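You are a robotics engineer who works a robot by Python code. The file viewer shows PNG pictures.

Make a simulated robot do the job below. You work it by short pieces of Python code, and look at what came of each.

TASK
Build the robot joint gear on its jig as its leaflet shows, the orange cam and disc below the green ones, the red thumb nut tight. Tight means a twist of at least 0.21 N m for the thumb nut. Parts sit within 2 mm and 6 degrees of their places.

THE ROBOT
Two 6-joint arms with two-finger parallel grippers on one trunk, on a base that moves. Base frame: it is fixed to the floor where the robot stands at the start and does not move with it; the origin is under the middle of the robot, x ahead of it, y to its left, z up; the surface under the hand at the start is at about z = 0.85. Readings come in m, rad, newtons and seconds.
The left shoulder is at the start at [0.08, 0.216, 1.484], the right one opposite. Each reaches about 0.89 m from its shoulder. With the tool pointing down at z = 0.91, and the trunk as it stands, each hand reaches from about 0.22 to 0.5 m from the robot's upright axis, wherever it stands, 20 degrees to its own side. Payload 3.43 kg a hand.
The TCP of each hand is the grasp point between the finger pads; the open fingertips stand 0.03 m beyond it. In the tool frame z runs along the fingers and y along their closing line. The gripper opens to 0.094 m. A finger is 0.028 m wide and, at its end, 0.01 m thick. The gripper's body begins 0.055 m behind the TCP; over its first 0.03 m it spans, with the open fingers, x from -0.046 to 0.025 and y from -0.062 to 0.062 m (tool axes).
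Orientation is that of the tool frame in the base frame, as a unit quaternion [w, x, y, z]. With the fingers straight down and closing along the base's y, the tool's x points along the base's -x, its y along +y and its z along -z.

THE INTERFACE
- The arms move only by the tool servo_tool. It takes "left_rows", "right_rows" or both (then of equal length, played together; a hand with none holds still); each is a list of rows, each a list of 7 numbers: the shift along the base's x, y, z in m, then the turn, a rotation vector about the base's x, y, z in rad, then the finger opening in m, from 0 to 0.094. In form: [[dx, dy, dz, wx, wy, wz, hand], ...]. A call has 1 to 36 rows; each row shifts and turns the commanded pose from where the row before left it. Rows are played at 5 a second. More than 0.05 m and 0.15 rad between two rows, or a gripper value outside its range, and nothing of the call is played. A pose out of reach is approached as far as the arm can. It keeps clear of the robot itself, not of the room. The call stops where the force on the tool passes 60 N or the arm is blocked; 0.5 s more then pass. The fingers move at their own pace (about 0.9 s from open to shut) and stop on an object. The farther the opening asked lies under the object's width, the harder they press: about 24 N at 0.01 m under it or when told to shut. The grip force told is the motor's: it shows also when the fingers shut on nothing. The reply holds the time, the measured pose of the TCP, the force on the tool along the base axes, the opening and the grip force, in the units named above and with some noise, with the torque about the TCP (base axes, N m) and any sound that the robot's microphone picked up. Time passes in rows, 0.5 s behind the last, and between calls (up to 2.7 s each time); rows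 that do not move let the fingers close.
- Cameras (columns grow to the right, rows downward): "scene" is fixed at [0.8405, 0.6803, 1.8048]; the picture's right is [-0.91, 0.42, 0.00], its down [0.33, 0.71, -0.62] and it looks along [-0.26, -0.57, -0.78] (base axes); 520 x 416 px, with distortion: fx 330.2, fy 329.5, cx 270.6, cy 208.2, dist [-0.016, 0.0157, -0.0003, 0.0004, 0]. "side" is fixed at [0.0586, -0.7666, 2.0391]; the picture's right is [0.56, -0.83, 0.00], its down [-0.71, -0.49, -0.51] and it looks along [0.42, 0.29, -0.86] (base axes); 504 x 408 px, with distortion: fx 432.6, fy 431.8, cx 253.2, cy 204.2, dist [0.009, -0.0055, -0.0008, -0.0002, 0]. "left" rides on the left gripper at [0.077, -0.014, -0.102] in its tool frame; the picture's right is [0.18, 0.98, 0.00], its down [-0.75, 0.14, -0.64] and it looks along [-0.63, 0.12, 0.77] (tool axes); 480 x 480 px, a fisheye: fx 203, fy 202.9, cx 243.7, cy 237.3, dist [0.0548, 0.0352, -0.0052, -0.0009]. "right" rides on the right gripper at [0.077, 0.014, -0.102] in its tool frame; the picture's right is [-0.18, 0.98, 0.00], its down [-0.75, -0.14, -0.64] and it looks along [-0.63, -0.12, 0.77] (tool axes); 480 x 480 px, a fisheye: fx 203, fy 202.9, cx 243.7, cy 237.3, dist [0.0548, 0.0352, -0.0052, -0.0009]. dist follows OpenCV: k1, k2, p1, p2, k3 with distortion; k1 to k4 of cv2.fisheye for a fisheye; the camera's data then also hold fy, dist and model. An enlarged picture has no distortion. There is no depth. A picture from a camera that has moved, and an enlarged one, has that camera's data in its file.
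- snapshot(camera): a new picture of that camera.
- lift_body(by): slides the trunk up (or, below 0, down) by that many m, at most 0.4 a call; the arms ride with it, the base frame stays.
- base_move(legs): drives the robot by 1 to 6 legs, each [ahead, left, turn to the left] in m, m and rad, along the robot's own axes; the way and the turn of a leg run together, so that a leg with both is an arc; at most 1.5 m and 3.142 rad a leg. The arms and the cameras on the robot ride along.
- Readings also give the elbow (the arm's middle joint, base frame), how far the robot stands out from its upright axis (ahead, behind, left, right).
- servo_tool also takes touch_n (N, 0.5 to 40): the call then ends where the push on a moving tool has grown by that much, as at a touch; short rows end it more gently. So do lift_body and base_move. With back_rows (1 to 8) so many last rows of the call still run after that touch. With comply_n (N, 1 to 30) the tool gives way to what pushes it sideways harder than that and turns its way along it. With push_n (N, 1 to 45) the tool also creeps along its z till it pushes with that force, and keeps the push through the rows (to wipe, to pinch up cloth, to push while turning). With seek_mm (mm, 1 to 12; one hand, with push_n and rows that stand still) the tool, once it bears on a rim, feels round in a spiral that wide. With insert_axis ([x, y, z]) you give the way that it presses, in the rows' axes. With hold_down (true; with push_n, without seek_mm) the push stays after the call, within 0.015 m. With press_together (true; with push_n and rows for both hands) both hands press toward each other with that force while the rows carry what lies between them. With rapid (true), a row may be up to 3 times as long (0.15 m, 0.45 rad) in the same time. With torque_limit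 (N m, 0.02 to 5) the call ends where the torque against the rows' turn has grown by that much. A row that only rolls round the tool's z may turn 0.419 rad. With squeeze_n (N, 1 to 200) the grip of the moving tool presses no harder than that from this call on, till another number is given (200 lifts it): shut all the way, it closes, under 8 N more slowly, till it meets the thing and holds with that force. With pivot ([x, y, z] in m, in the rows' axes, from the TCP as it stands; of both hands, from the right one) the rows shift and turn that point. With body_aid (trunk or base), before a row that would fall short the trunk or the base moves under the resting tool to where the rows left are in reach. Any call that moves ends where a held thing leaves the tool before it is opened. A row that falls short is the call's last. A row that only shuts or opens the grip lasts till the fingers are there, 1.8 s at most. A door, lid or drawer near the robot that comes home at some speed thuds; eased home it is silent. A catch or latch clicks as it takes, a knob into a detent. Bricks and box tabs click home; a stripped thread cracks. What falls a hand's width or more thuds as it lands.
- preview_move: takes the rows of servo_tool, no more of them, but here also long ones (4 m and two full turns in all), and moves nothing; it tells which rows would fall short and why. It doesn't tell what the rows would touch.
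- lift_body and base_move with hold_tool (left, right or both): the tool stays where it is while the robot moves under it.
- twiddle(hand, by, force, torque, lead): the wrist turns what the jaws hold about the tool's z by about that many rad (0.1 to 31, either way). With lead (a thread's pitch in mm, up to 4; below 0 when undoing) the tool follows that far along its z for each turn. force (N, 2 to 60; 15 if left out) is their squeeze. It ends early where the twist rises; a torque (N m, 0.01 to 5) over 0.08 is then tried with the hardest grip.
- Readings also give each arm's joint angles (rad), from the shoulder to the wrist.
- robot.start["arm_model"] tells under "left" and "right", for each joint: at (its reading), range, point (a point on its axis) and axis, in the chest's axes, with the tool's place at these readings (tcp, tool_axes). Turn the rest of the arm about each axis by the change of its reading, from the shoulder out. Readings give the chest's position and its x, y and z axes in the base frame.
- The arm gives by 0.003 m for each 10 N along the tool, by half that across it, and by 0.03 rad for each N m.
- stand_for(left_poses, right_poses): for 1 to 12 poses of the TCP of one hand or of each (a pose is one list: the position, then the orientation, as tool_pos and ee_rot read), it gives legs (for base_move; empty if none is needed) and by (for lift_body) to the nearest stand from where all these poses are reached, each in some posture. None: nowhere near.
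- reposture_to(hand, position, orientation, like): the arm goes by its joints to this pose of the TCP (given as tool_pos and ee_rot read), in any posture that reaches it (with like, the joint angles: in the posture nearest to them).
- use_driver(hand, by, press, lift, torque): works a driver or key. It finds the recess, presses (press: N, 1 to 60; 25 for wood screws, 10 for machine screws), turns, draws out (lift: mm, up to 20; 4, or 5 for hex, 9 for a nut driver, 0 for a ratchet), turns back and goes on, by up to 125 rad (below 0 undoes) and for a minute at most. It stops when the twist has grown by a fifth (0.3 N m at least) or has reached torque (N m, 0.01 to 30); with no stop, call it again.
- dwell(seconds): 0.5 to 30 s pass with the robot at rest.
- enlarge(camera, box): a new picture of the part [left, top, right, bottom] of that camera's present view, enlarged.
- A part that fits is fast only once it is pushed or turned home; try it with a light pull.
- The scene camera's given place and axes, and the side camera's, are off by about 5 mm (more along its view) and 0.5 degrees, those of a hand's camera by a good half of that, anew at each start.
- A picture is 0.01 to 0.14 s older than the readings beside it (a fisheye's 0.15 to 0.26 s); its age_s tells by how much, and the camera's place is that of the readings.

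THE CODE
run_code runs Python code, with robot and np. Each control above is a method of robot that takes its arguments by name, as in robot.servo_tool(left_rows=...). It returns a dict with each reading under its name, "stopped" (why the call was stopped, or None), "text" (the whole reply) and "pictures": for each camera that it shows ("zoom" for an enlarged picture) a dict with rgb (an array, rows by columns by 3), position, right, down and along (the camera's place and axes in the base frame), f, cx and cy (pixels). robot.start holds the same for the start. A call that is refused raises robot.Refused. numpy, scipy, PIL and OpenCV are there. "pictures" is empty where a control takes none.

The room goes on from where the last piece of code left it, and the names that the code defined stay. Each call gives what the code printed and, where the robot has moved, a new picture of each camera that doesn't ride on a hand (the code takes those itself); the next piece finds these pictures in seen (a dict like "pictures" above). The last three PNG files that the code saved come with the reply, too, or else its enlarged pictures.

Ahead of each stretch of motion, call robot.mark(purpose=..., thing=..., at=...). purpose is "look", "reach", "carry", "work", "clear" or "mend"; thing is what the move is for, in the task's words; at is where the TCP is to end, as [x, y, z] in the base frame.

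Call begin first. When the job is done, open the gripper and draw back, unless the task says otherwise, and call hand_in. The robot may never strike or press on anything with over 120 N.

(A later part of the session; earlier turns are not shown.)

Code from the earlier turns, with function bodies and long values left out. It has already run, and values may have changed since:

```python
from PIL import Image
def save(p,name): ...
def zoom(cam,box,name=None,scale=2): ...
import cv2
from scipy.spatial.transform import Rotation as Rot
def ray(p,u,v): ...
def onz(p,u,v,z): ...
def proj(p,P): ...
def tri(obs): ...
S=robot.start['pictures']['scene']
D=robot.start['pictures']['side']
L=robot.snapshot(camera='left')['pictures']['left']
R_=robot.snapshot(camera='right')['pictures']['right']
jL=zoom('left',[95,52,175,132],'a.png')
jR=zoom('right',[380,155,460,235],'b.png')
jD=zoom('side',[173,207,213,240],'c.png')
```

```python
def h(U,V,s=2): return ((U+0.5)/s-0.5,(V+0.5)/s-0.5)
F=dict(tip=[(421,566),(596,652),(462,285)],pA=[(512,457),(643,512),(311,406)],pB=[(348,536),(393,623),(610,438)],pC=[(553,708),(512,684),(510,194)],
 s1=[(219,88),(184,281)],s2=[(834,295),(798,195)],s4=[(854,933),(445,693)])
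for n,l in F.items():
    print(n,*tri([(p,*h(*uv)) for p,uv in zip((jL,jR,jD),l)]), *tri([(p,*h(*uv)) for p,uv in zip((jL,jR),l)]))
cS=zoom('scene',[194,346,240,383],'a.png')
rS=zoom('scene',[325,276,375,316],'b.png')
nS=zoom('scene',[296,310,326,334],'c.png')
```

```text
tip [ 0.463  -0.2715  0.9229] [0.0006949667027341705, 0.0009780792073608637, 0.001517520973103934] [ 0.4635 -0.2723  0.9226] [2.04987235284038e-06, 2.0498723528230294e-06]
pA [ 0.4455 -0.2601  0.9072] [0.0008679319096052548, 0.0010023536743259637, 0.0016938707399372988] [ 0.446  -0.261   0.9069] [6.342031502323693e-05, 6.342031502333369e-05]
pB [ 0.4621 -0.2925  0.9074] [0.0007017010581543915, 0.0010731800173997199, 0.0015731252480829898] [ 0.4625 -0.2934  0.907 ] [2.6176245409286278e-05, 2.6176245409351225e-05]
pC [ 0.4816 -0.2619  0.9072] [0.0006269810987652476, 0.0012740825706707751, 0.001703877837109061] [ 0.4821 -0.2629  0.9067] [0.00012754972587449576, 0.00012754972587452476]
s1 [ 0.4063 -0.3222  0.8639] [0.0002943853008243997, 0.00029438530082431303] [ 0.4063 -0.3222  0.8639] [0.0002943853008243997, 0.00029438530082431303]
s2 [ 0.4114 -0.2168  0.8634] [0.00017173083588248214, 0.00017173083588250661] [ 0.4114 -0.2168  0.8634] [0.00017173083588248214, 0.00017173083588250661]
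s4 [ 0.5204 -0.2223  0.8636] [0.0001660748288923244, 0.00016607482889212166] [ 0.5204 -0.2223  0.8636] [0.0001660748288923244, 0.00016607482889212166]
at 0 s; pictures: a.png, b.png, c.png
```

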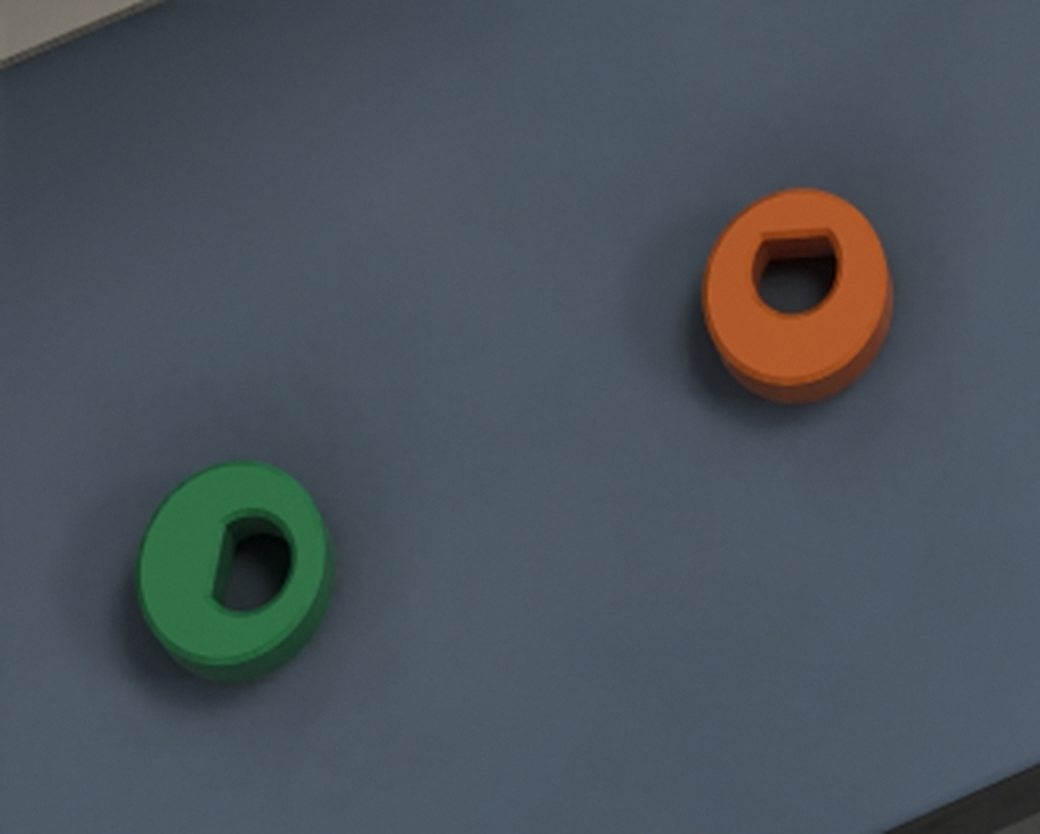

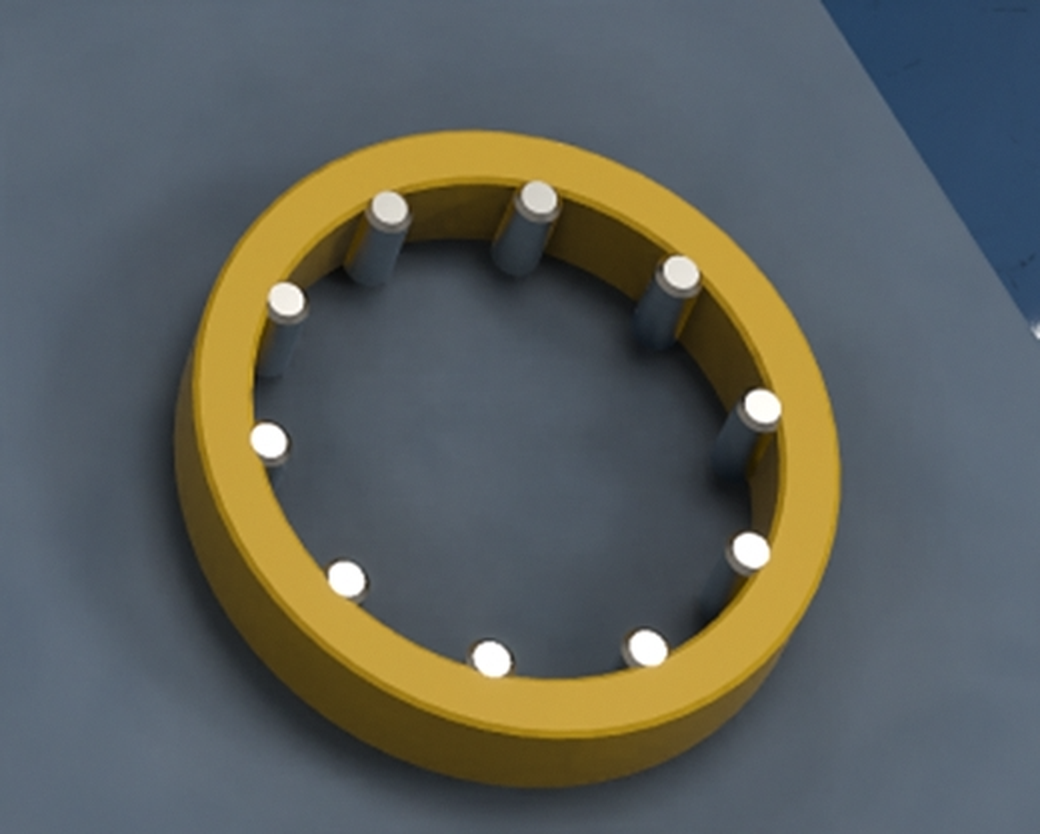

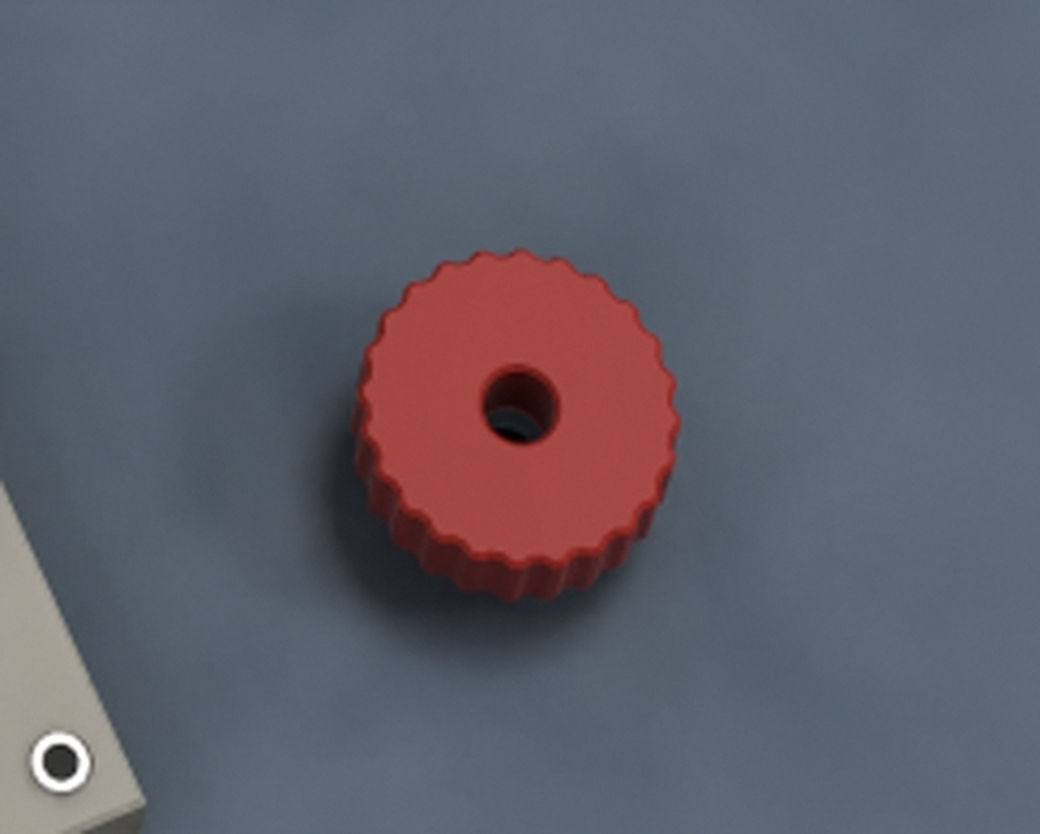

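```python
from PIL import ImageDraw
def look(cam,P,half,name=None,scale=2):
    p=robot.snapshot(camera=cam)['pictures'][cam]
    P=np.array(P,float);d=P-p['position'];d/=np.linalg.norm(d)
    a=np.cross(d,[0.1,0.3,1]);a/=np.linalg.norm(a);b=np.cross(d,a)
    t=np.linspace(0,2*np.pi,24)
    uv=proj(p,P+half*(np.outer(np.cos(t),a)+np.outer(np.sin(t),b)))
    H,W=p['rgb'].shape[:2]
    box=[int(max(0,uv[:,0].min())),int(max(0,uv[:,1].min())),int(min(W,uv[:,0].max()+1)),int(min(H,uv[:,1].max()+1))]
    z=zoom(cam,box,name,scale); z['cam']=cam
    return z
def top(p,c,half,n=800,grid=0.005,gain=1.0):
    # picture up = +x, left = +y
    s=(np.arange(n)-(n-1)/2)*(2*half/n)
    X=c[0]-s[:,None]+0*s[None,:];Y=c[1]-s[None,:]+0*s[:,None]
    uv=proj(p,np.stack([X.ravel(),Y.ravel(),np.full(X.size,c[2])],-1)).reshape(n,n,2).astype(np.float32)
    im=cv2.remap(p['rgb'],uv[...,0],uv[...,1],cv2.INTER_CUBIC)
    im=np.clip(im*gain,0,255).astype(np.uint8)
    if grid:
        k=int(half/grid)
        for i in range(-k,k+1):
            for j in range(-k,k+1):
                q=(int(round((n-1)/2+i*grid*n/2/half)),int(round((n-1)/2+j*grid*n/2/half)))
                cv2.circle(im,q,2 if (i or j) else 4,(255,255,0) if (i and j) else (255,0,255),-1)
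    return im
def sv(ims,name):
    if not isinstance(ims,list): ims=[ims]
    Image.fromarray(np.hstack(ims)).save(name)
oc=onz(cS,*h(797,287),0.86);gc=onz(cS,*h(233,563),0.86);rc=onz(rS,*h(516,430),0.87)
print(oc,gc,rc)
sv([top(cS,oc,0.015,600),top(cS,gc,0.015,600)],'a.png')
sv(top(rS,rc,0.05,1000),'b.png')
odL=look('left',[0.425,0.05,0.86],0.04);gdR=look('right',[0.443,-0.606,0.86],0.04)
sv([top(odL,[0.425,0.05,0.859],0.04,800),top(gdR,[0.443,-0.606,0.859],0.04,800,gain=1.5)],'c.png')
```

```text
[0.8427 0.4204 0.86  ] [0.9137 0.4212 0.86  ] [0.4548 0.4097 0.87  ]
at 0 s; pictures: a.png, b.png, c.png
```

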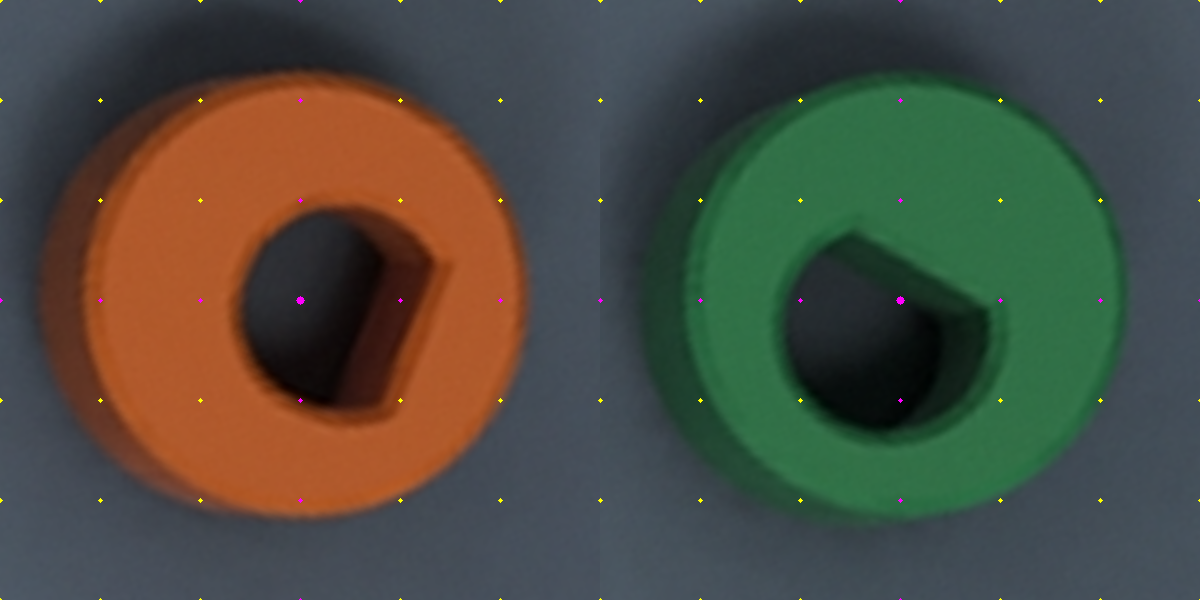

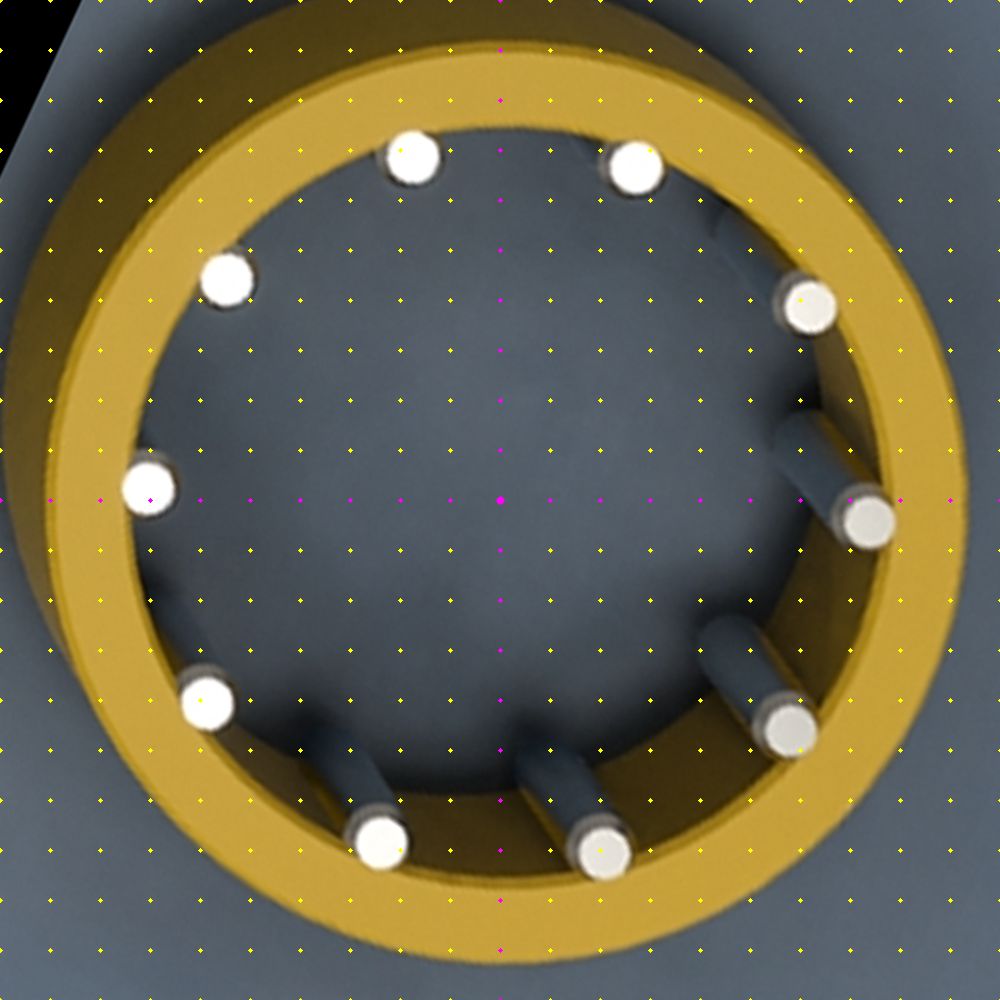

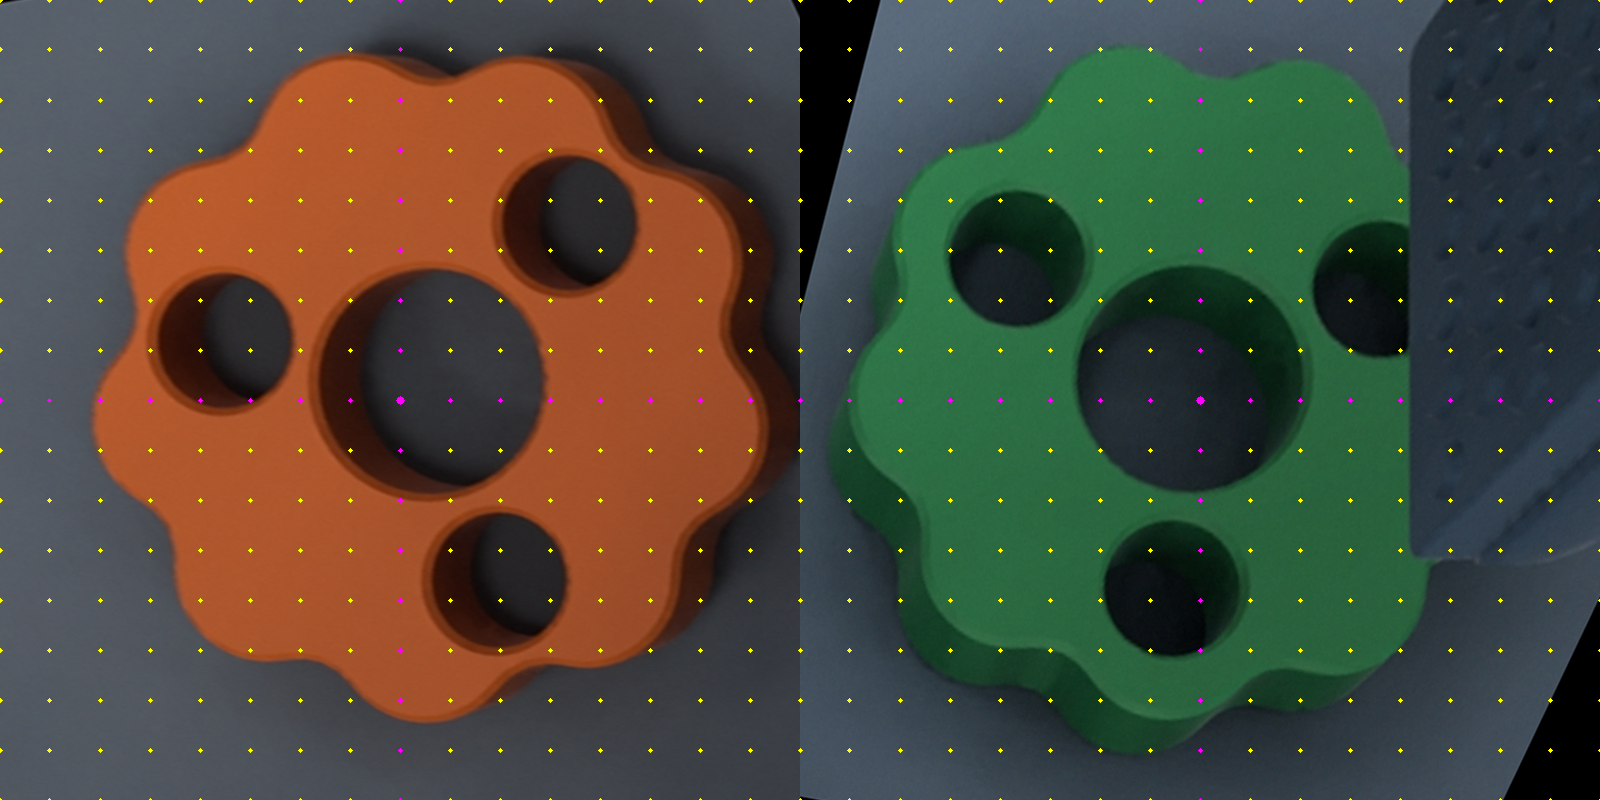

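```python
for n,uv in dict(fl=(388,316),bl=(180,405),fr=(233,68),br=(116,92),leafFL=(247,325),leafBL=(182,353)).items(): print(n,onz(S,*uv,0.85))
print('leaf top',tri([(S,141,181),(D,123,8)]))
def quat(yaw,R=None):
    R=Rot.from_euler('z',yaw,degrees=True)*Rot.from_quat([0,1,0,0]) if R is None else R
    x,y,z,w=R.as_quat();return [w,x,y,z]
for kw in [dict(left_poses=[[0.914,0.421,0.885]+quat(0)]),dict(left_poses=[[0.843,0.421,0.885]+quat(0)]),
  dict(left_poses=[[0.914,0.421,0.885]+quat(0)],right_poses=[[0.843,0.421,0.885]+quat(0)]),
  dict(left_poses=[[0.463,-0.272,0.91]+quat(0),[0.455,0.41,0.885]+quat(0),[0.593,0.423,0.885]+quat(0)],right_poses=[[0.463,-0.272,0.91]+quat(0),[0.443,-0.606,0.885]+quat(0)])]:
    print(robot.stand_for(**kw)['text'])
zoom('scene',[270,150,520,416],'a.png')
zoom('side',[0,200,260,408],'b.png')
zoom('left',[340,200,470,420],'c.png')
```

```text
fl [0.3781 0.5022 0.85  ]
bl [0.9937 0.4688 0.85  ]
fr [ 0.2892 -1.0175  0.85  ]
br [ 0.9242 -1.0469  0.85  ]
leafFL [0.7643 0.3527 0.85  ]
leafBL [0.9558 0.3494 0.85  ]
leaf top (array([0.832 , 0.1591, 1.2781]), [0.06463682903582088, 0.06463682903582108])
legs: [[0.225, 0.15, 0.0]]
by: -0.3
legs: [[0.225, 0.15, 0.0]]
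by: -0.2
legs: [[0.675, 0.75, 0.0], [0.0, 0.0, -0.524]]
by: -0.1
legs: [[0.15, -0.075, 0.0], [0.0, 0.0, -0.262]]
by: -0.1
at 0 s; pictures: scene, side, a.png, b.png, c.png
```

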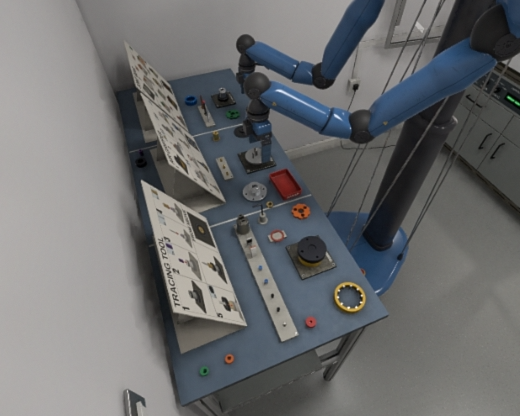

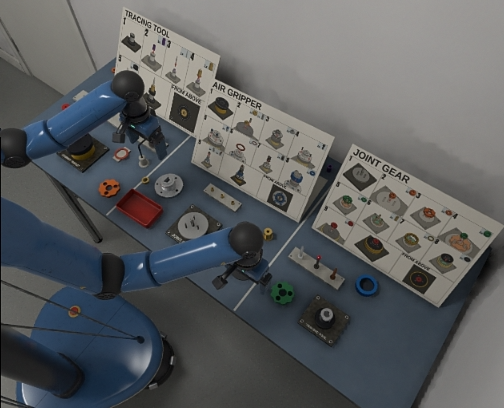

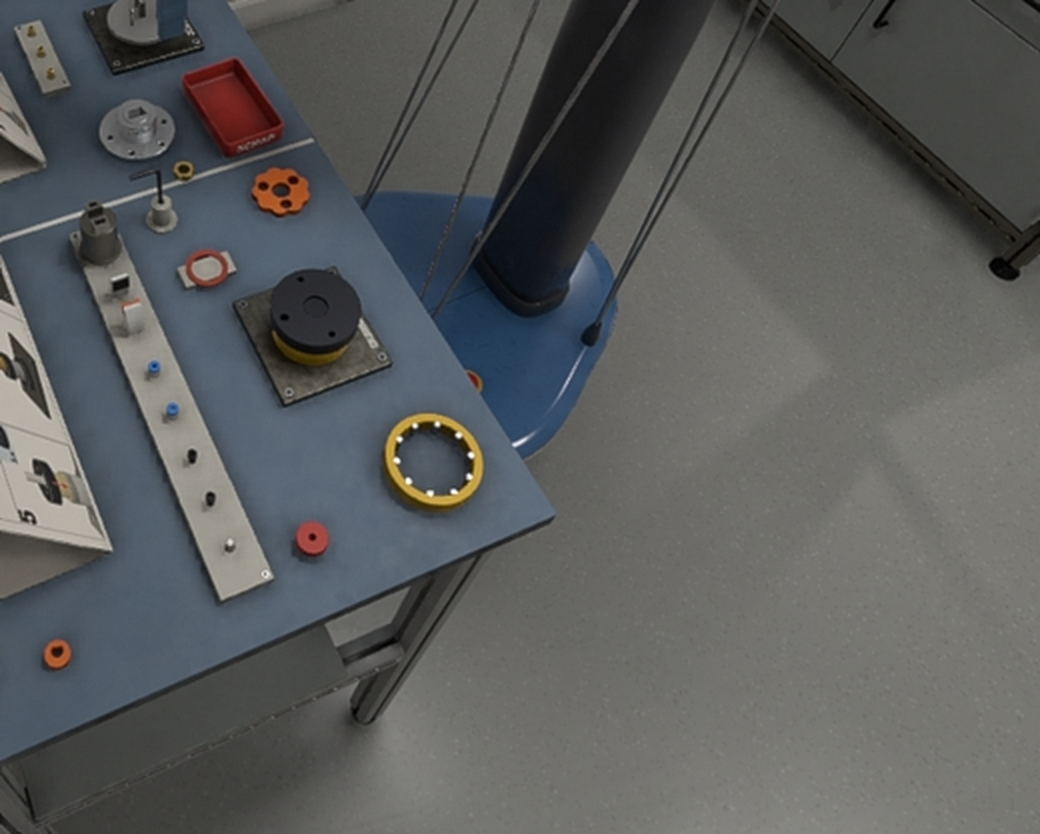

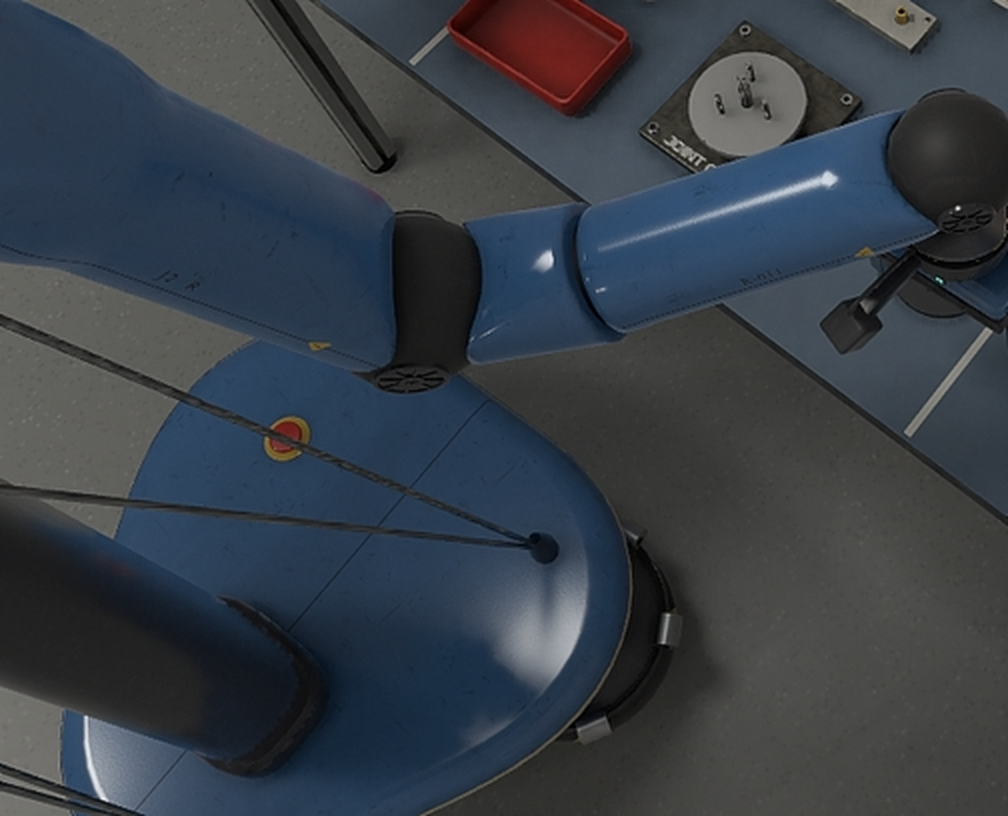

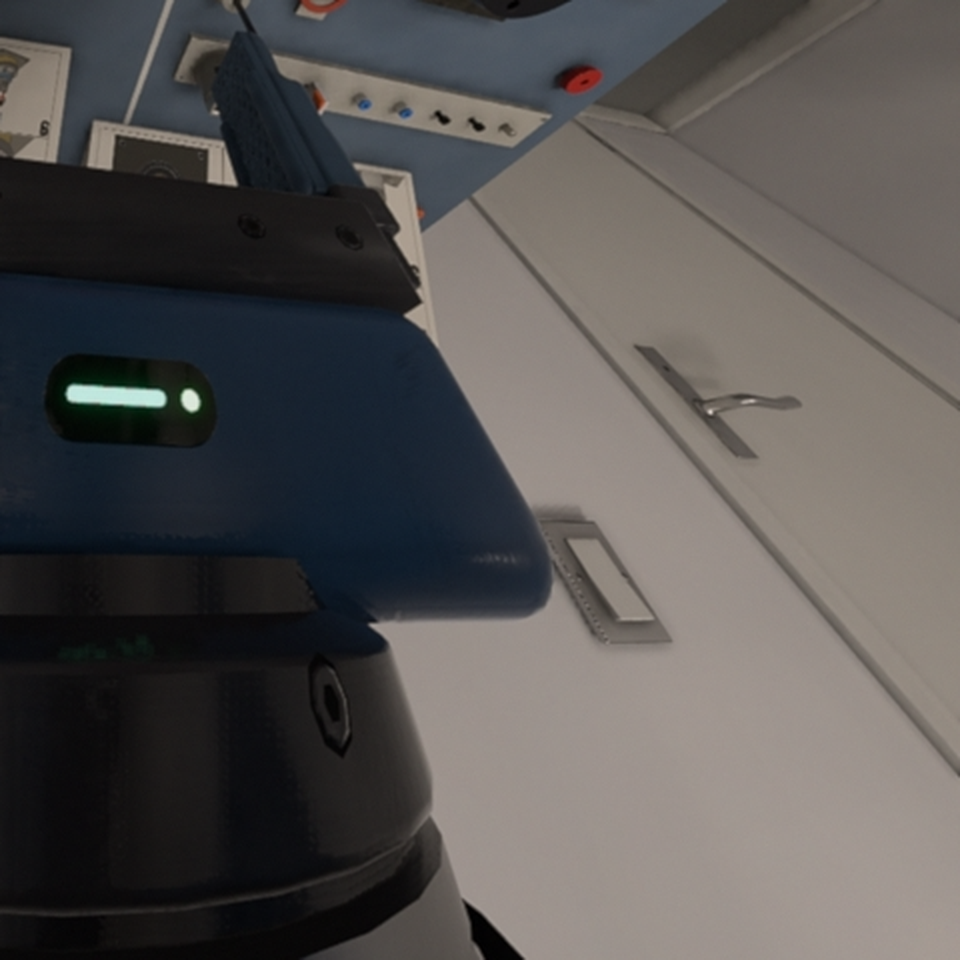

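```python
for i in range(3):
    r=robot.snapshot(camera='left');print(r.keys(),r['text'],r['pictures']['left']['position'],r['pictures']['left']['along'])
zA=zoom('scene',[270,150,520,416]);zB=zoom('side',[0,200,260,408]);zC=zoom('left',[340,200,470,420])
print('leg foot',onz(zA,*h(365,715),0),onz(zB,*h(380,160),0))
print('estop',tri([(zA,*h(470,382)),(zB,*h(288,436)),(L,*h(652,39))]))
print('wire anchor R',tri([(zB,*h(543,550)),(L,*h(488,27)),(R_,*h(668,73))]))
for uv in [(630,600),(600,490),(490,400),(250,342),(130,490),(560,735),(65,720)]: print('base',onz(zB,*h(*uv),0.2))
print('wheel',onz(zB,*h(680,625),0.1),onz(zB,*h(640,535),0.1),onz(zB,*h(590,740),0.1))
print('shelf',onz(zA,*h(345,685),0.2),onz(zA,*h(35,815),0.2))
print('cabinet foot',onz(zA,*h(1005,270),0),onz(zA,*h(750,20),0.1))
print('leaf top L',tri([(S,141,181),(D,221,54)]),tri([(S,174,314),(D,123,8)]))
print('switch',tri([(S,135,405),(zC,*h(605,580))]))
print('wall floor',onz(zC,*h(580,120),0),onz(zC,*h(665,130),0))
zE=zoom('scene',[240,190,390,320]);zF=zoom('side',[50,90,200,230])
print('hexkey',tri([(zE,*h(178,93)),(zF,*h(585,320))]))
print('dummy',tri([(zE,*h(469,316)),(zF,*h(269,328))]))
zoom('scene',[110,160,290,416],'a.png')
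zoom('side',[60,0,240,130],'b.png')
```

```text
dict_keys(['stopped', 'text', 'taken', 'pictures']) taken [ 0.4461 -0.109   1.1983] [ 0.6313  0.1176 -0.7666]
dict_keys(['stopped', 'text', 'taken', 'pictures']) taken [ 0.4461 -0.109   1.1983] [ 0.6313  0.1176 -0.7666]
dict_keys(['stopped', 'text', 'taken', 'pictures']) taken [ 0.4461 -0.109   1.1983] [ 0.6313  0.1176 -0.7666]
leg foot [0.4329 0.4728 0.    ] [0.4225 0.4616 0.    ]
estop (array([0.0817, 0.1454, 0.27  ]), [0.003305789060555792, 0.0017312494271022084, 0.003324136251637072])
wire anchor R (array([ 0.1488, -0.1631,  0.2795]), [0.0026756446586578097, 0.0013254325876723618, 0.0025597418649806894])
base [ 0.1636 -0.2449  0.2   ]
base [ 0.2338 -0.1423  0.2   ]
base [0.2408 0.026  0.2   ]
base [0.1365 0.299  0.2   ]
base [-0.0555  0.281   0.2   ]
base [ 0.0221 -0.2726  0.2   ]
base [-0.252   0.1538  0.2   ]
wheel [ 0.18   -0.2796  0.1   ] [ 0.2302 -0.1795  0.1   ] [ 0.0345 -0.2755  0.1   ]
shelf [0.4839 0.4502 0.2   ] [0.9416 0.4152 0.2   ]
cabinet foot [-1.2253  0.3062  0.    ] [-1.1811 -0.4405  0.1   ]
leaf top L (array([ 0.9053, -0.0663,  1.115 ]), [6.690643550917266e-05, 6.69064355090881e-05]) (array([0.9151, 0.3545, 1.105 ]), [0.004454621176722207, 0.004454621176722484])
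switch (array([0.9964, 0.5217, 1.1992]), [0.007992038107942129, 0.007992038107941928])
wall floor [1.142  1.9525 0.    ] [1.1242 2.348  0.    ]
hexkey (array([0.5724, 0.0279, 0.942 ]), [0.00023570368941883187, 0.00023570368941883593])
dummy (array([0.4849, 0.1969, 0.9064]), [0.0018537236921799683, 0.0018537236921799217])
at 0 s; pictures: a.png, b.png
```

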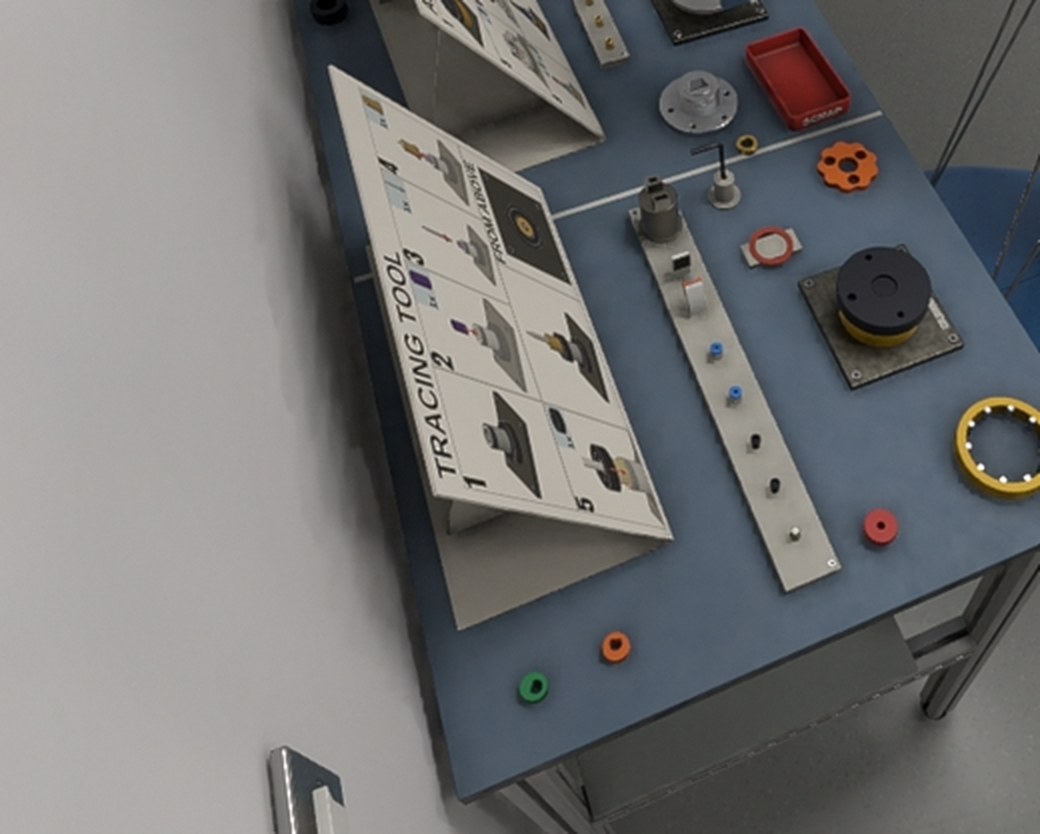

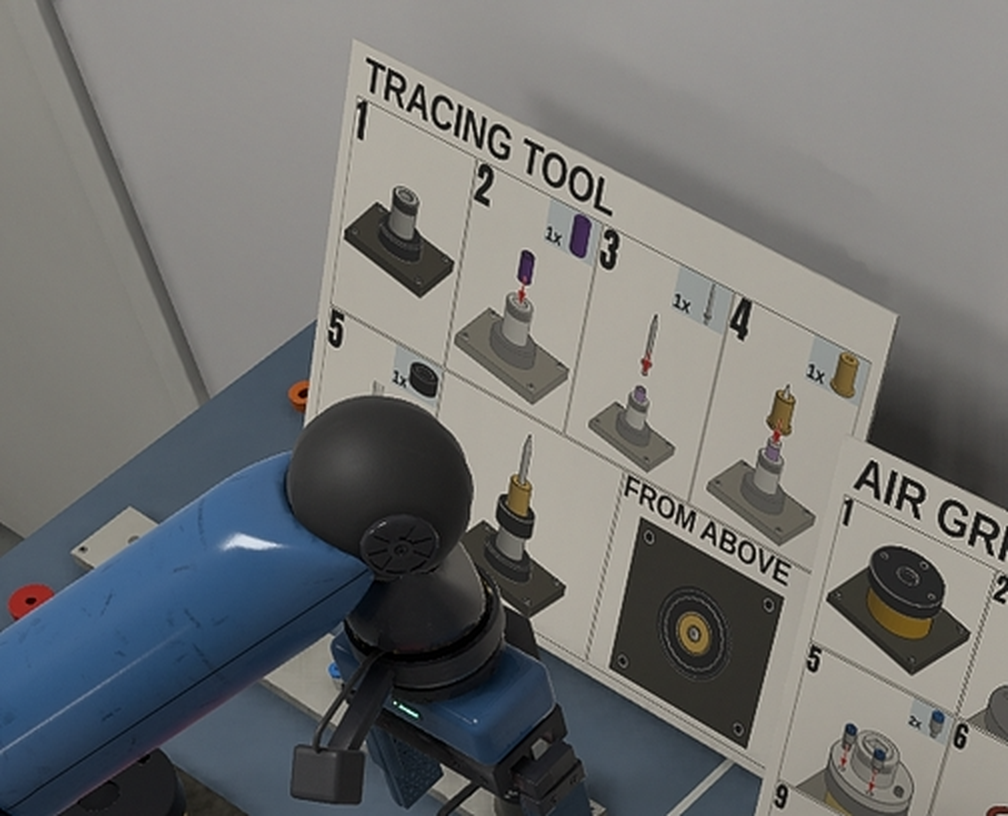

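```python
st=robot.start
def Rq(q): return Rot.from_quat([q[1],q[2],q[3],q[0]])
def over(p,lines,name,scale=2,gain=1.0):
    im=cv2.resize(np.clip(p['rgb']*gain,0,255).astype(np.uint8),None,fx=scale,fy=scale,interpolation=cv2.INTER_CUBIC)
    for P in lines:
        uv=(proj(p,np.array(P,float))+0.5)*scale-0.5
        cv2.polylines(im,[np.round(uv*16).astype(np.int32)],False,(255,255,0),1,cv2.LINE_AA,4)
    if name: Image.fromarray(im).save(name)
    return im
def rect(x0,x1,y0,y1,z): return np.array([[x0,y0,z],[x1,y0,z],[x1,y1,z],[x0,y1,z],[x0,y0,z]])
T=np.array(st['left_tool_pos']);RL=Rq(st['left_ee_rot'])
ls=[rect(-.046,.025,-.062,.062,-.055),rect(-.046,.025,-.062,.062,-.085),rect(-.014,.014,.047,.057,.03),rect(-.014,.014,-.047,-.057,.03)]
ls=[T+RL.apply(l) for l in ls]
over(look('side',T+[0,0,0.06],0.12),ls,'a.png',gain=1.5)
over(look('scene',T+[0,0,0.06],0.12),ls,'b.png',gain=1.3)
over(zoom('left',[130,130,370,300]),ls[2:],'c.png',gain=1.5)
print(onz(S,*h(179,400,1),0.85))
```

```text
[0.9931 0.4569 0.85  ]
at 0 s; pictures: a.png, b.png, c.png
```

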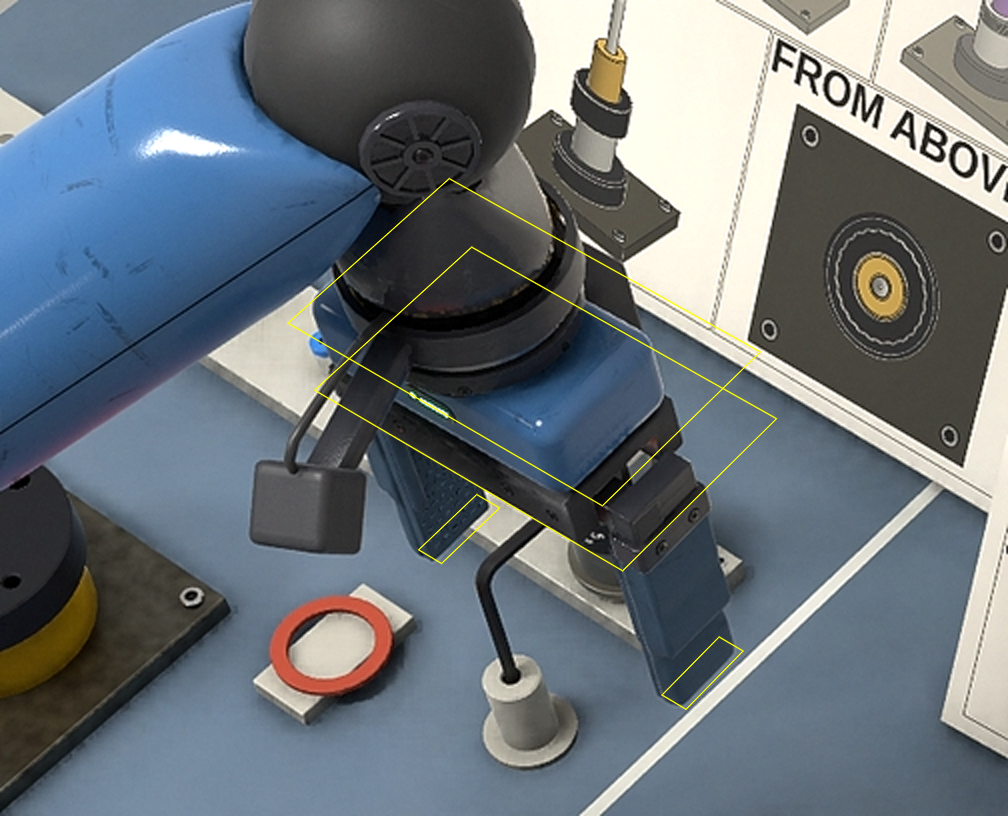

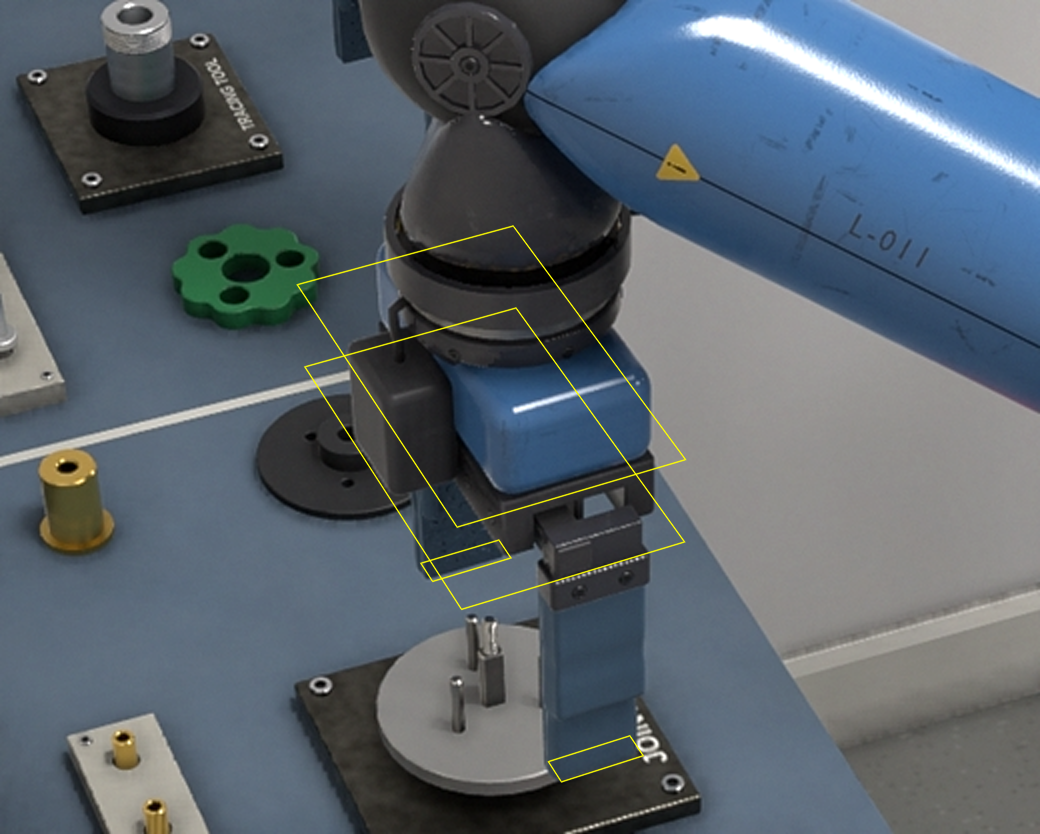

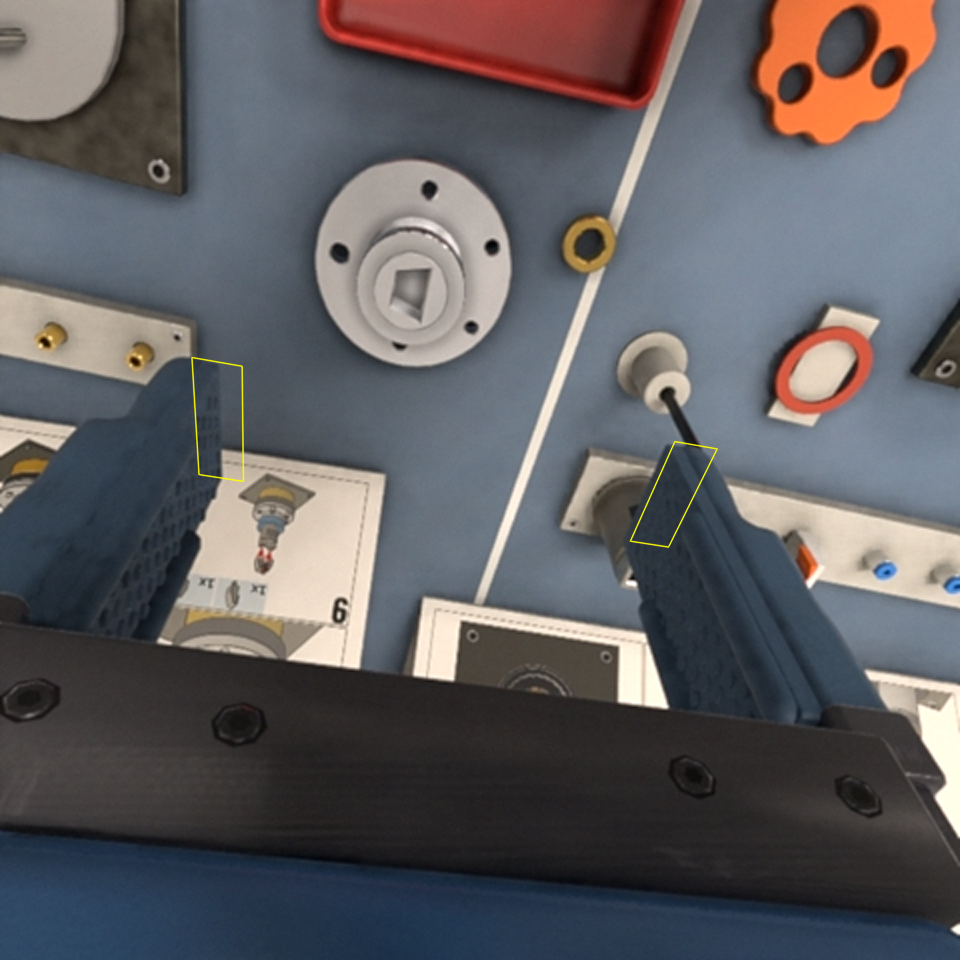

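```python
cvR=look('right',[0.455,-0.462,0.857],0.05,'a.png')
slD=look('side',[0.61,-0.27,0.865],0.06,'b.png')
slL=look('left',[0.61,-0.27,0.865],0.06)
slS=look('scene',[0.61,-0.27,0.865],0.06)
jS=look('scene',[0.463,-0.272,0.89],0.06)
cvS=look('scene',[0.455,-0.462,0.857],0.05)
odS=look('scene',[0.427,0.05,0.857],0.045);odD=look('side',[0.427,0.05,0.857],0.045)
gdS=look('scene',[0.445,-0.605,0.857],0.045);gdD=look('side',[0.445,-0.605,0.857],0.045)
sv([over(slS,[],None),over(jS,[],None)],'c.png')
print('pin feet',tri([(jL,*h(583,472)),(jR,*h(511,460)),(jD,*h(341,508))]),tri([(jR,*h(292,566)),(jD,*h(633,539))]))
```

```text
pin feet (array([ 0.4454, -0.2605,  0.8822]), [0.0005316980277368431, 0.0011887233311383186, 0.0016754670236017687]) (array([ 0.4622, -0.292 ,  0.8818]), [0.0013927295970863848, 0.0013927295970865582])
at 0 s; pictures: a.png, b.png
```

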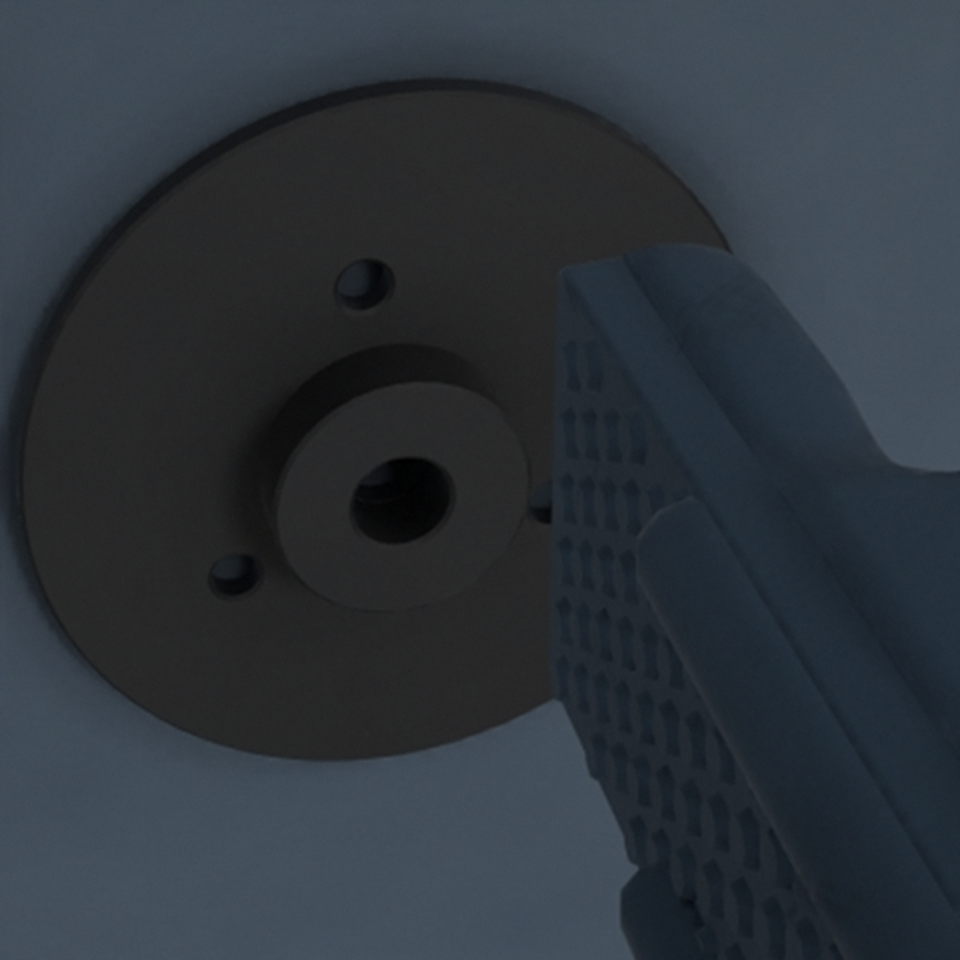

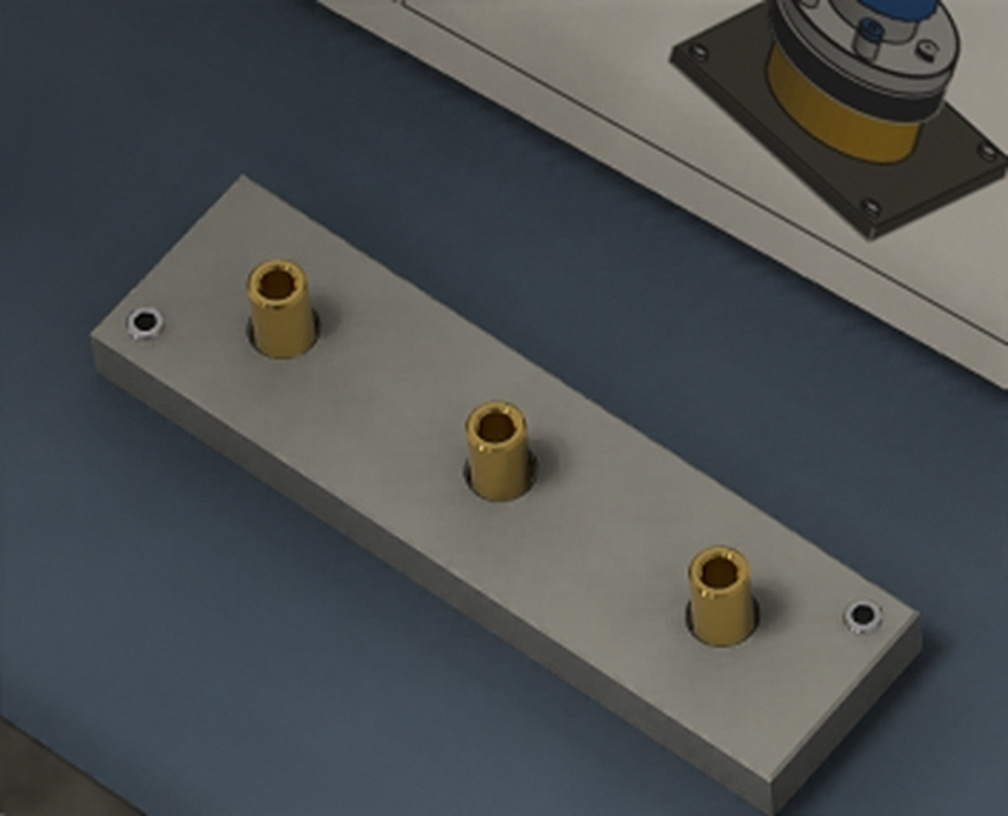

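```python
robot.mark(purpose='reach',thing='green cam and orange cam',at=[0.914,0.414,0.882])
st=robot.base_move(legs=[[0,0.68,0]])
print(st['text'])
L1=robot.snapshot(camera='left')['pictures']['left'];R1=robot.snapshot(camera='right')['pictures']['right']
print(L1['position'],L1['along'],R1['position'],R1['along'])
over(L1,[],'a.png');over(R1,[],'b.png')
```

```text
clock: 4.1
left_tool_pos: [0.5223, 0.5888, 1.0953]
left_ee_rot: [0.0, -0.002, 1.0, 0.001]
left_contact_force: [0.3, -0.5, 0.9]
left_ft_torque: [-0.01, -0.01, 0.01]
left_finger_gap: 0.094
left_finger_force: 0.2
left_joint angles: [-0.609, 0.6, 0.0, 1.389, 0.0, -1.99, 0.609]
left_elbow: [0.2721, 0.7643, 1.2053]
right_tool_pos: [0.3881, 0.1573, 0.9993]
right_ee_rot: [0.0, -0.002, 1.0, 0.001]
right_contact_force: [-0.2, -0.3, -0.7]
right_ft_torque: [0.0, 0.0, 0.02]
right_finger_gap: 0.0939
right_finger_force: 0.2
right_joint angles: [0.789, 0.244, 0.0, 1.644, 0.0, -1.888, -0.789]
right_elbow: [0.1666, 0.3799, 1.1418]
trunk travel left (down, up): [-0.815, 0.025]
robot x, y, heading: [0.0005, 0.6793, 0.004]
stands out: [0.577, 0.333, 0.313, 0.589]
chest position: [-0.0009, 0.6814, 1.4836]
chest axes: [[1.0, 0.0028, -0.0002], [-0.0028, 1.0, 0.0016], [0.0002, -0.0015, 1.0]]
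[0.4448 0.5732 1.1979] [ 0.6299  0.1228 -0.7669] [0.3111 0.1711 1.0995] [ 0.6306 -0.1158 -0.7675]
at 4 s; pictures: scene, side, a.png, b.png
```

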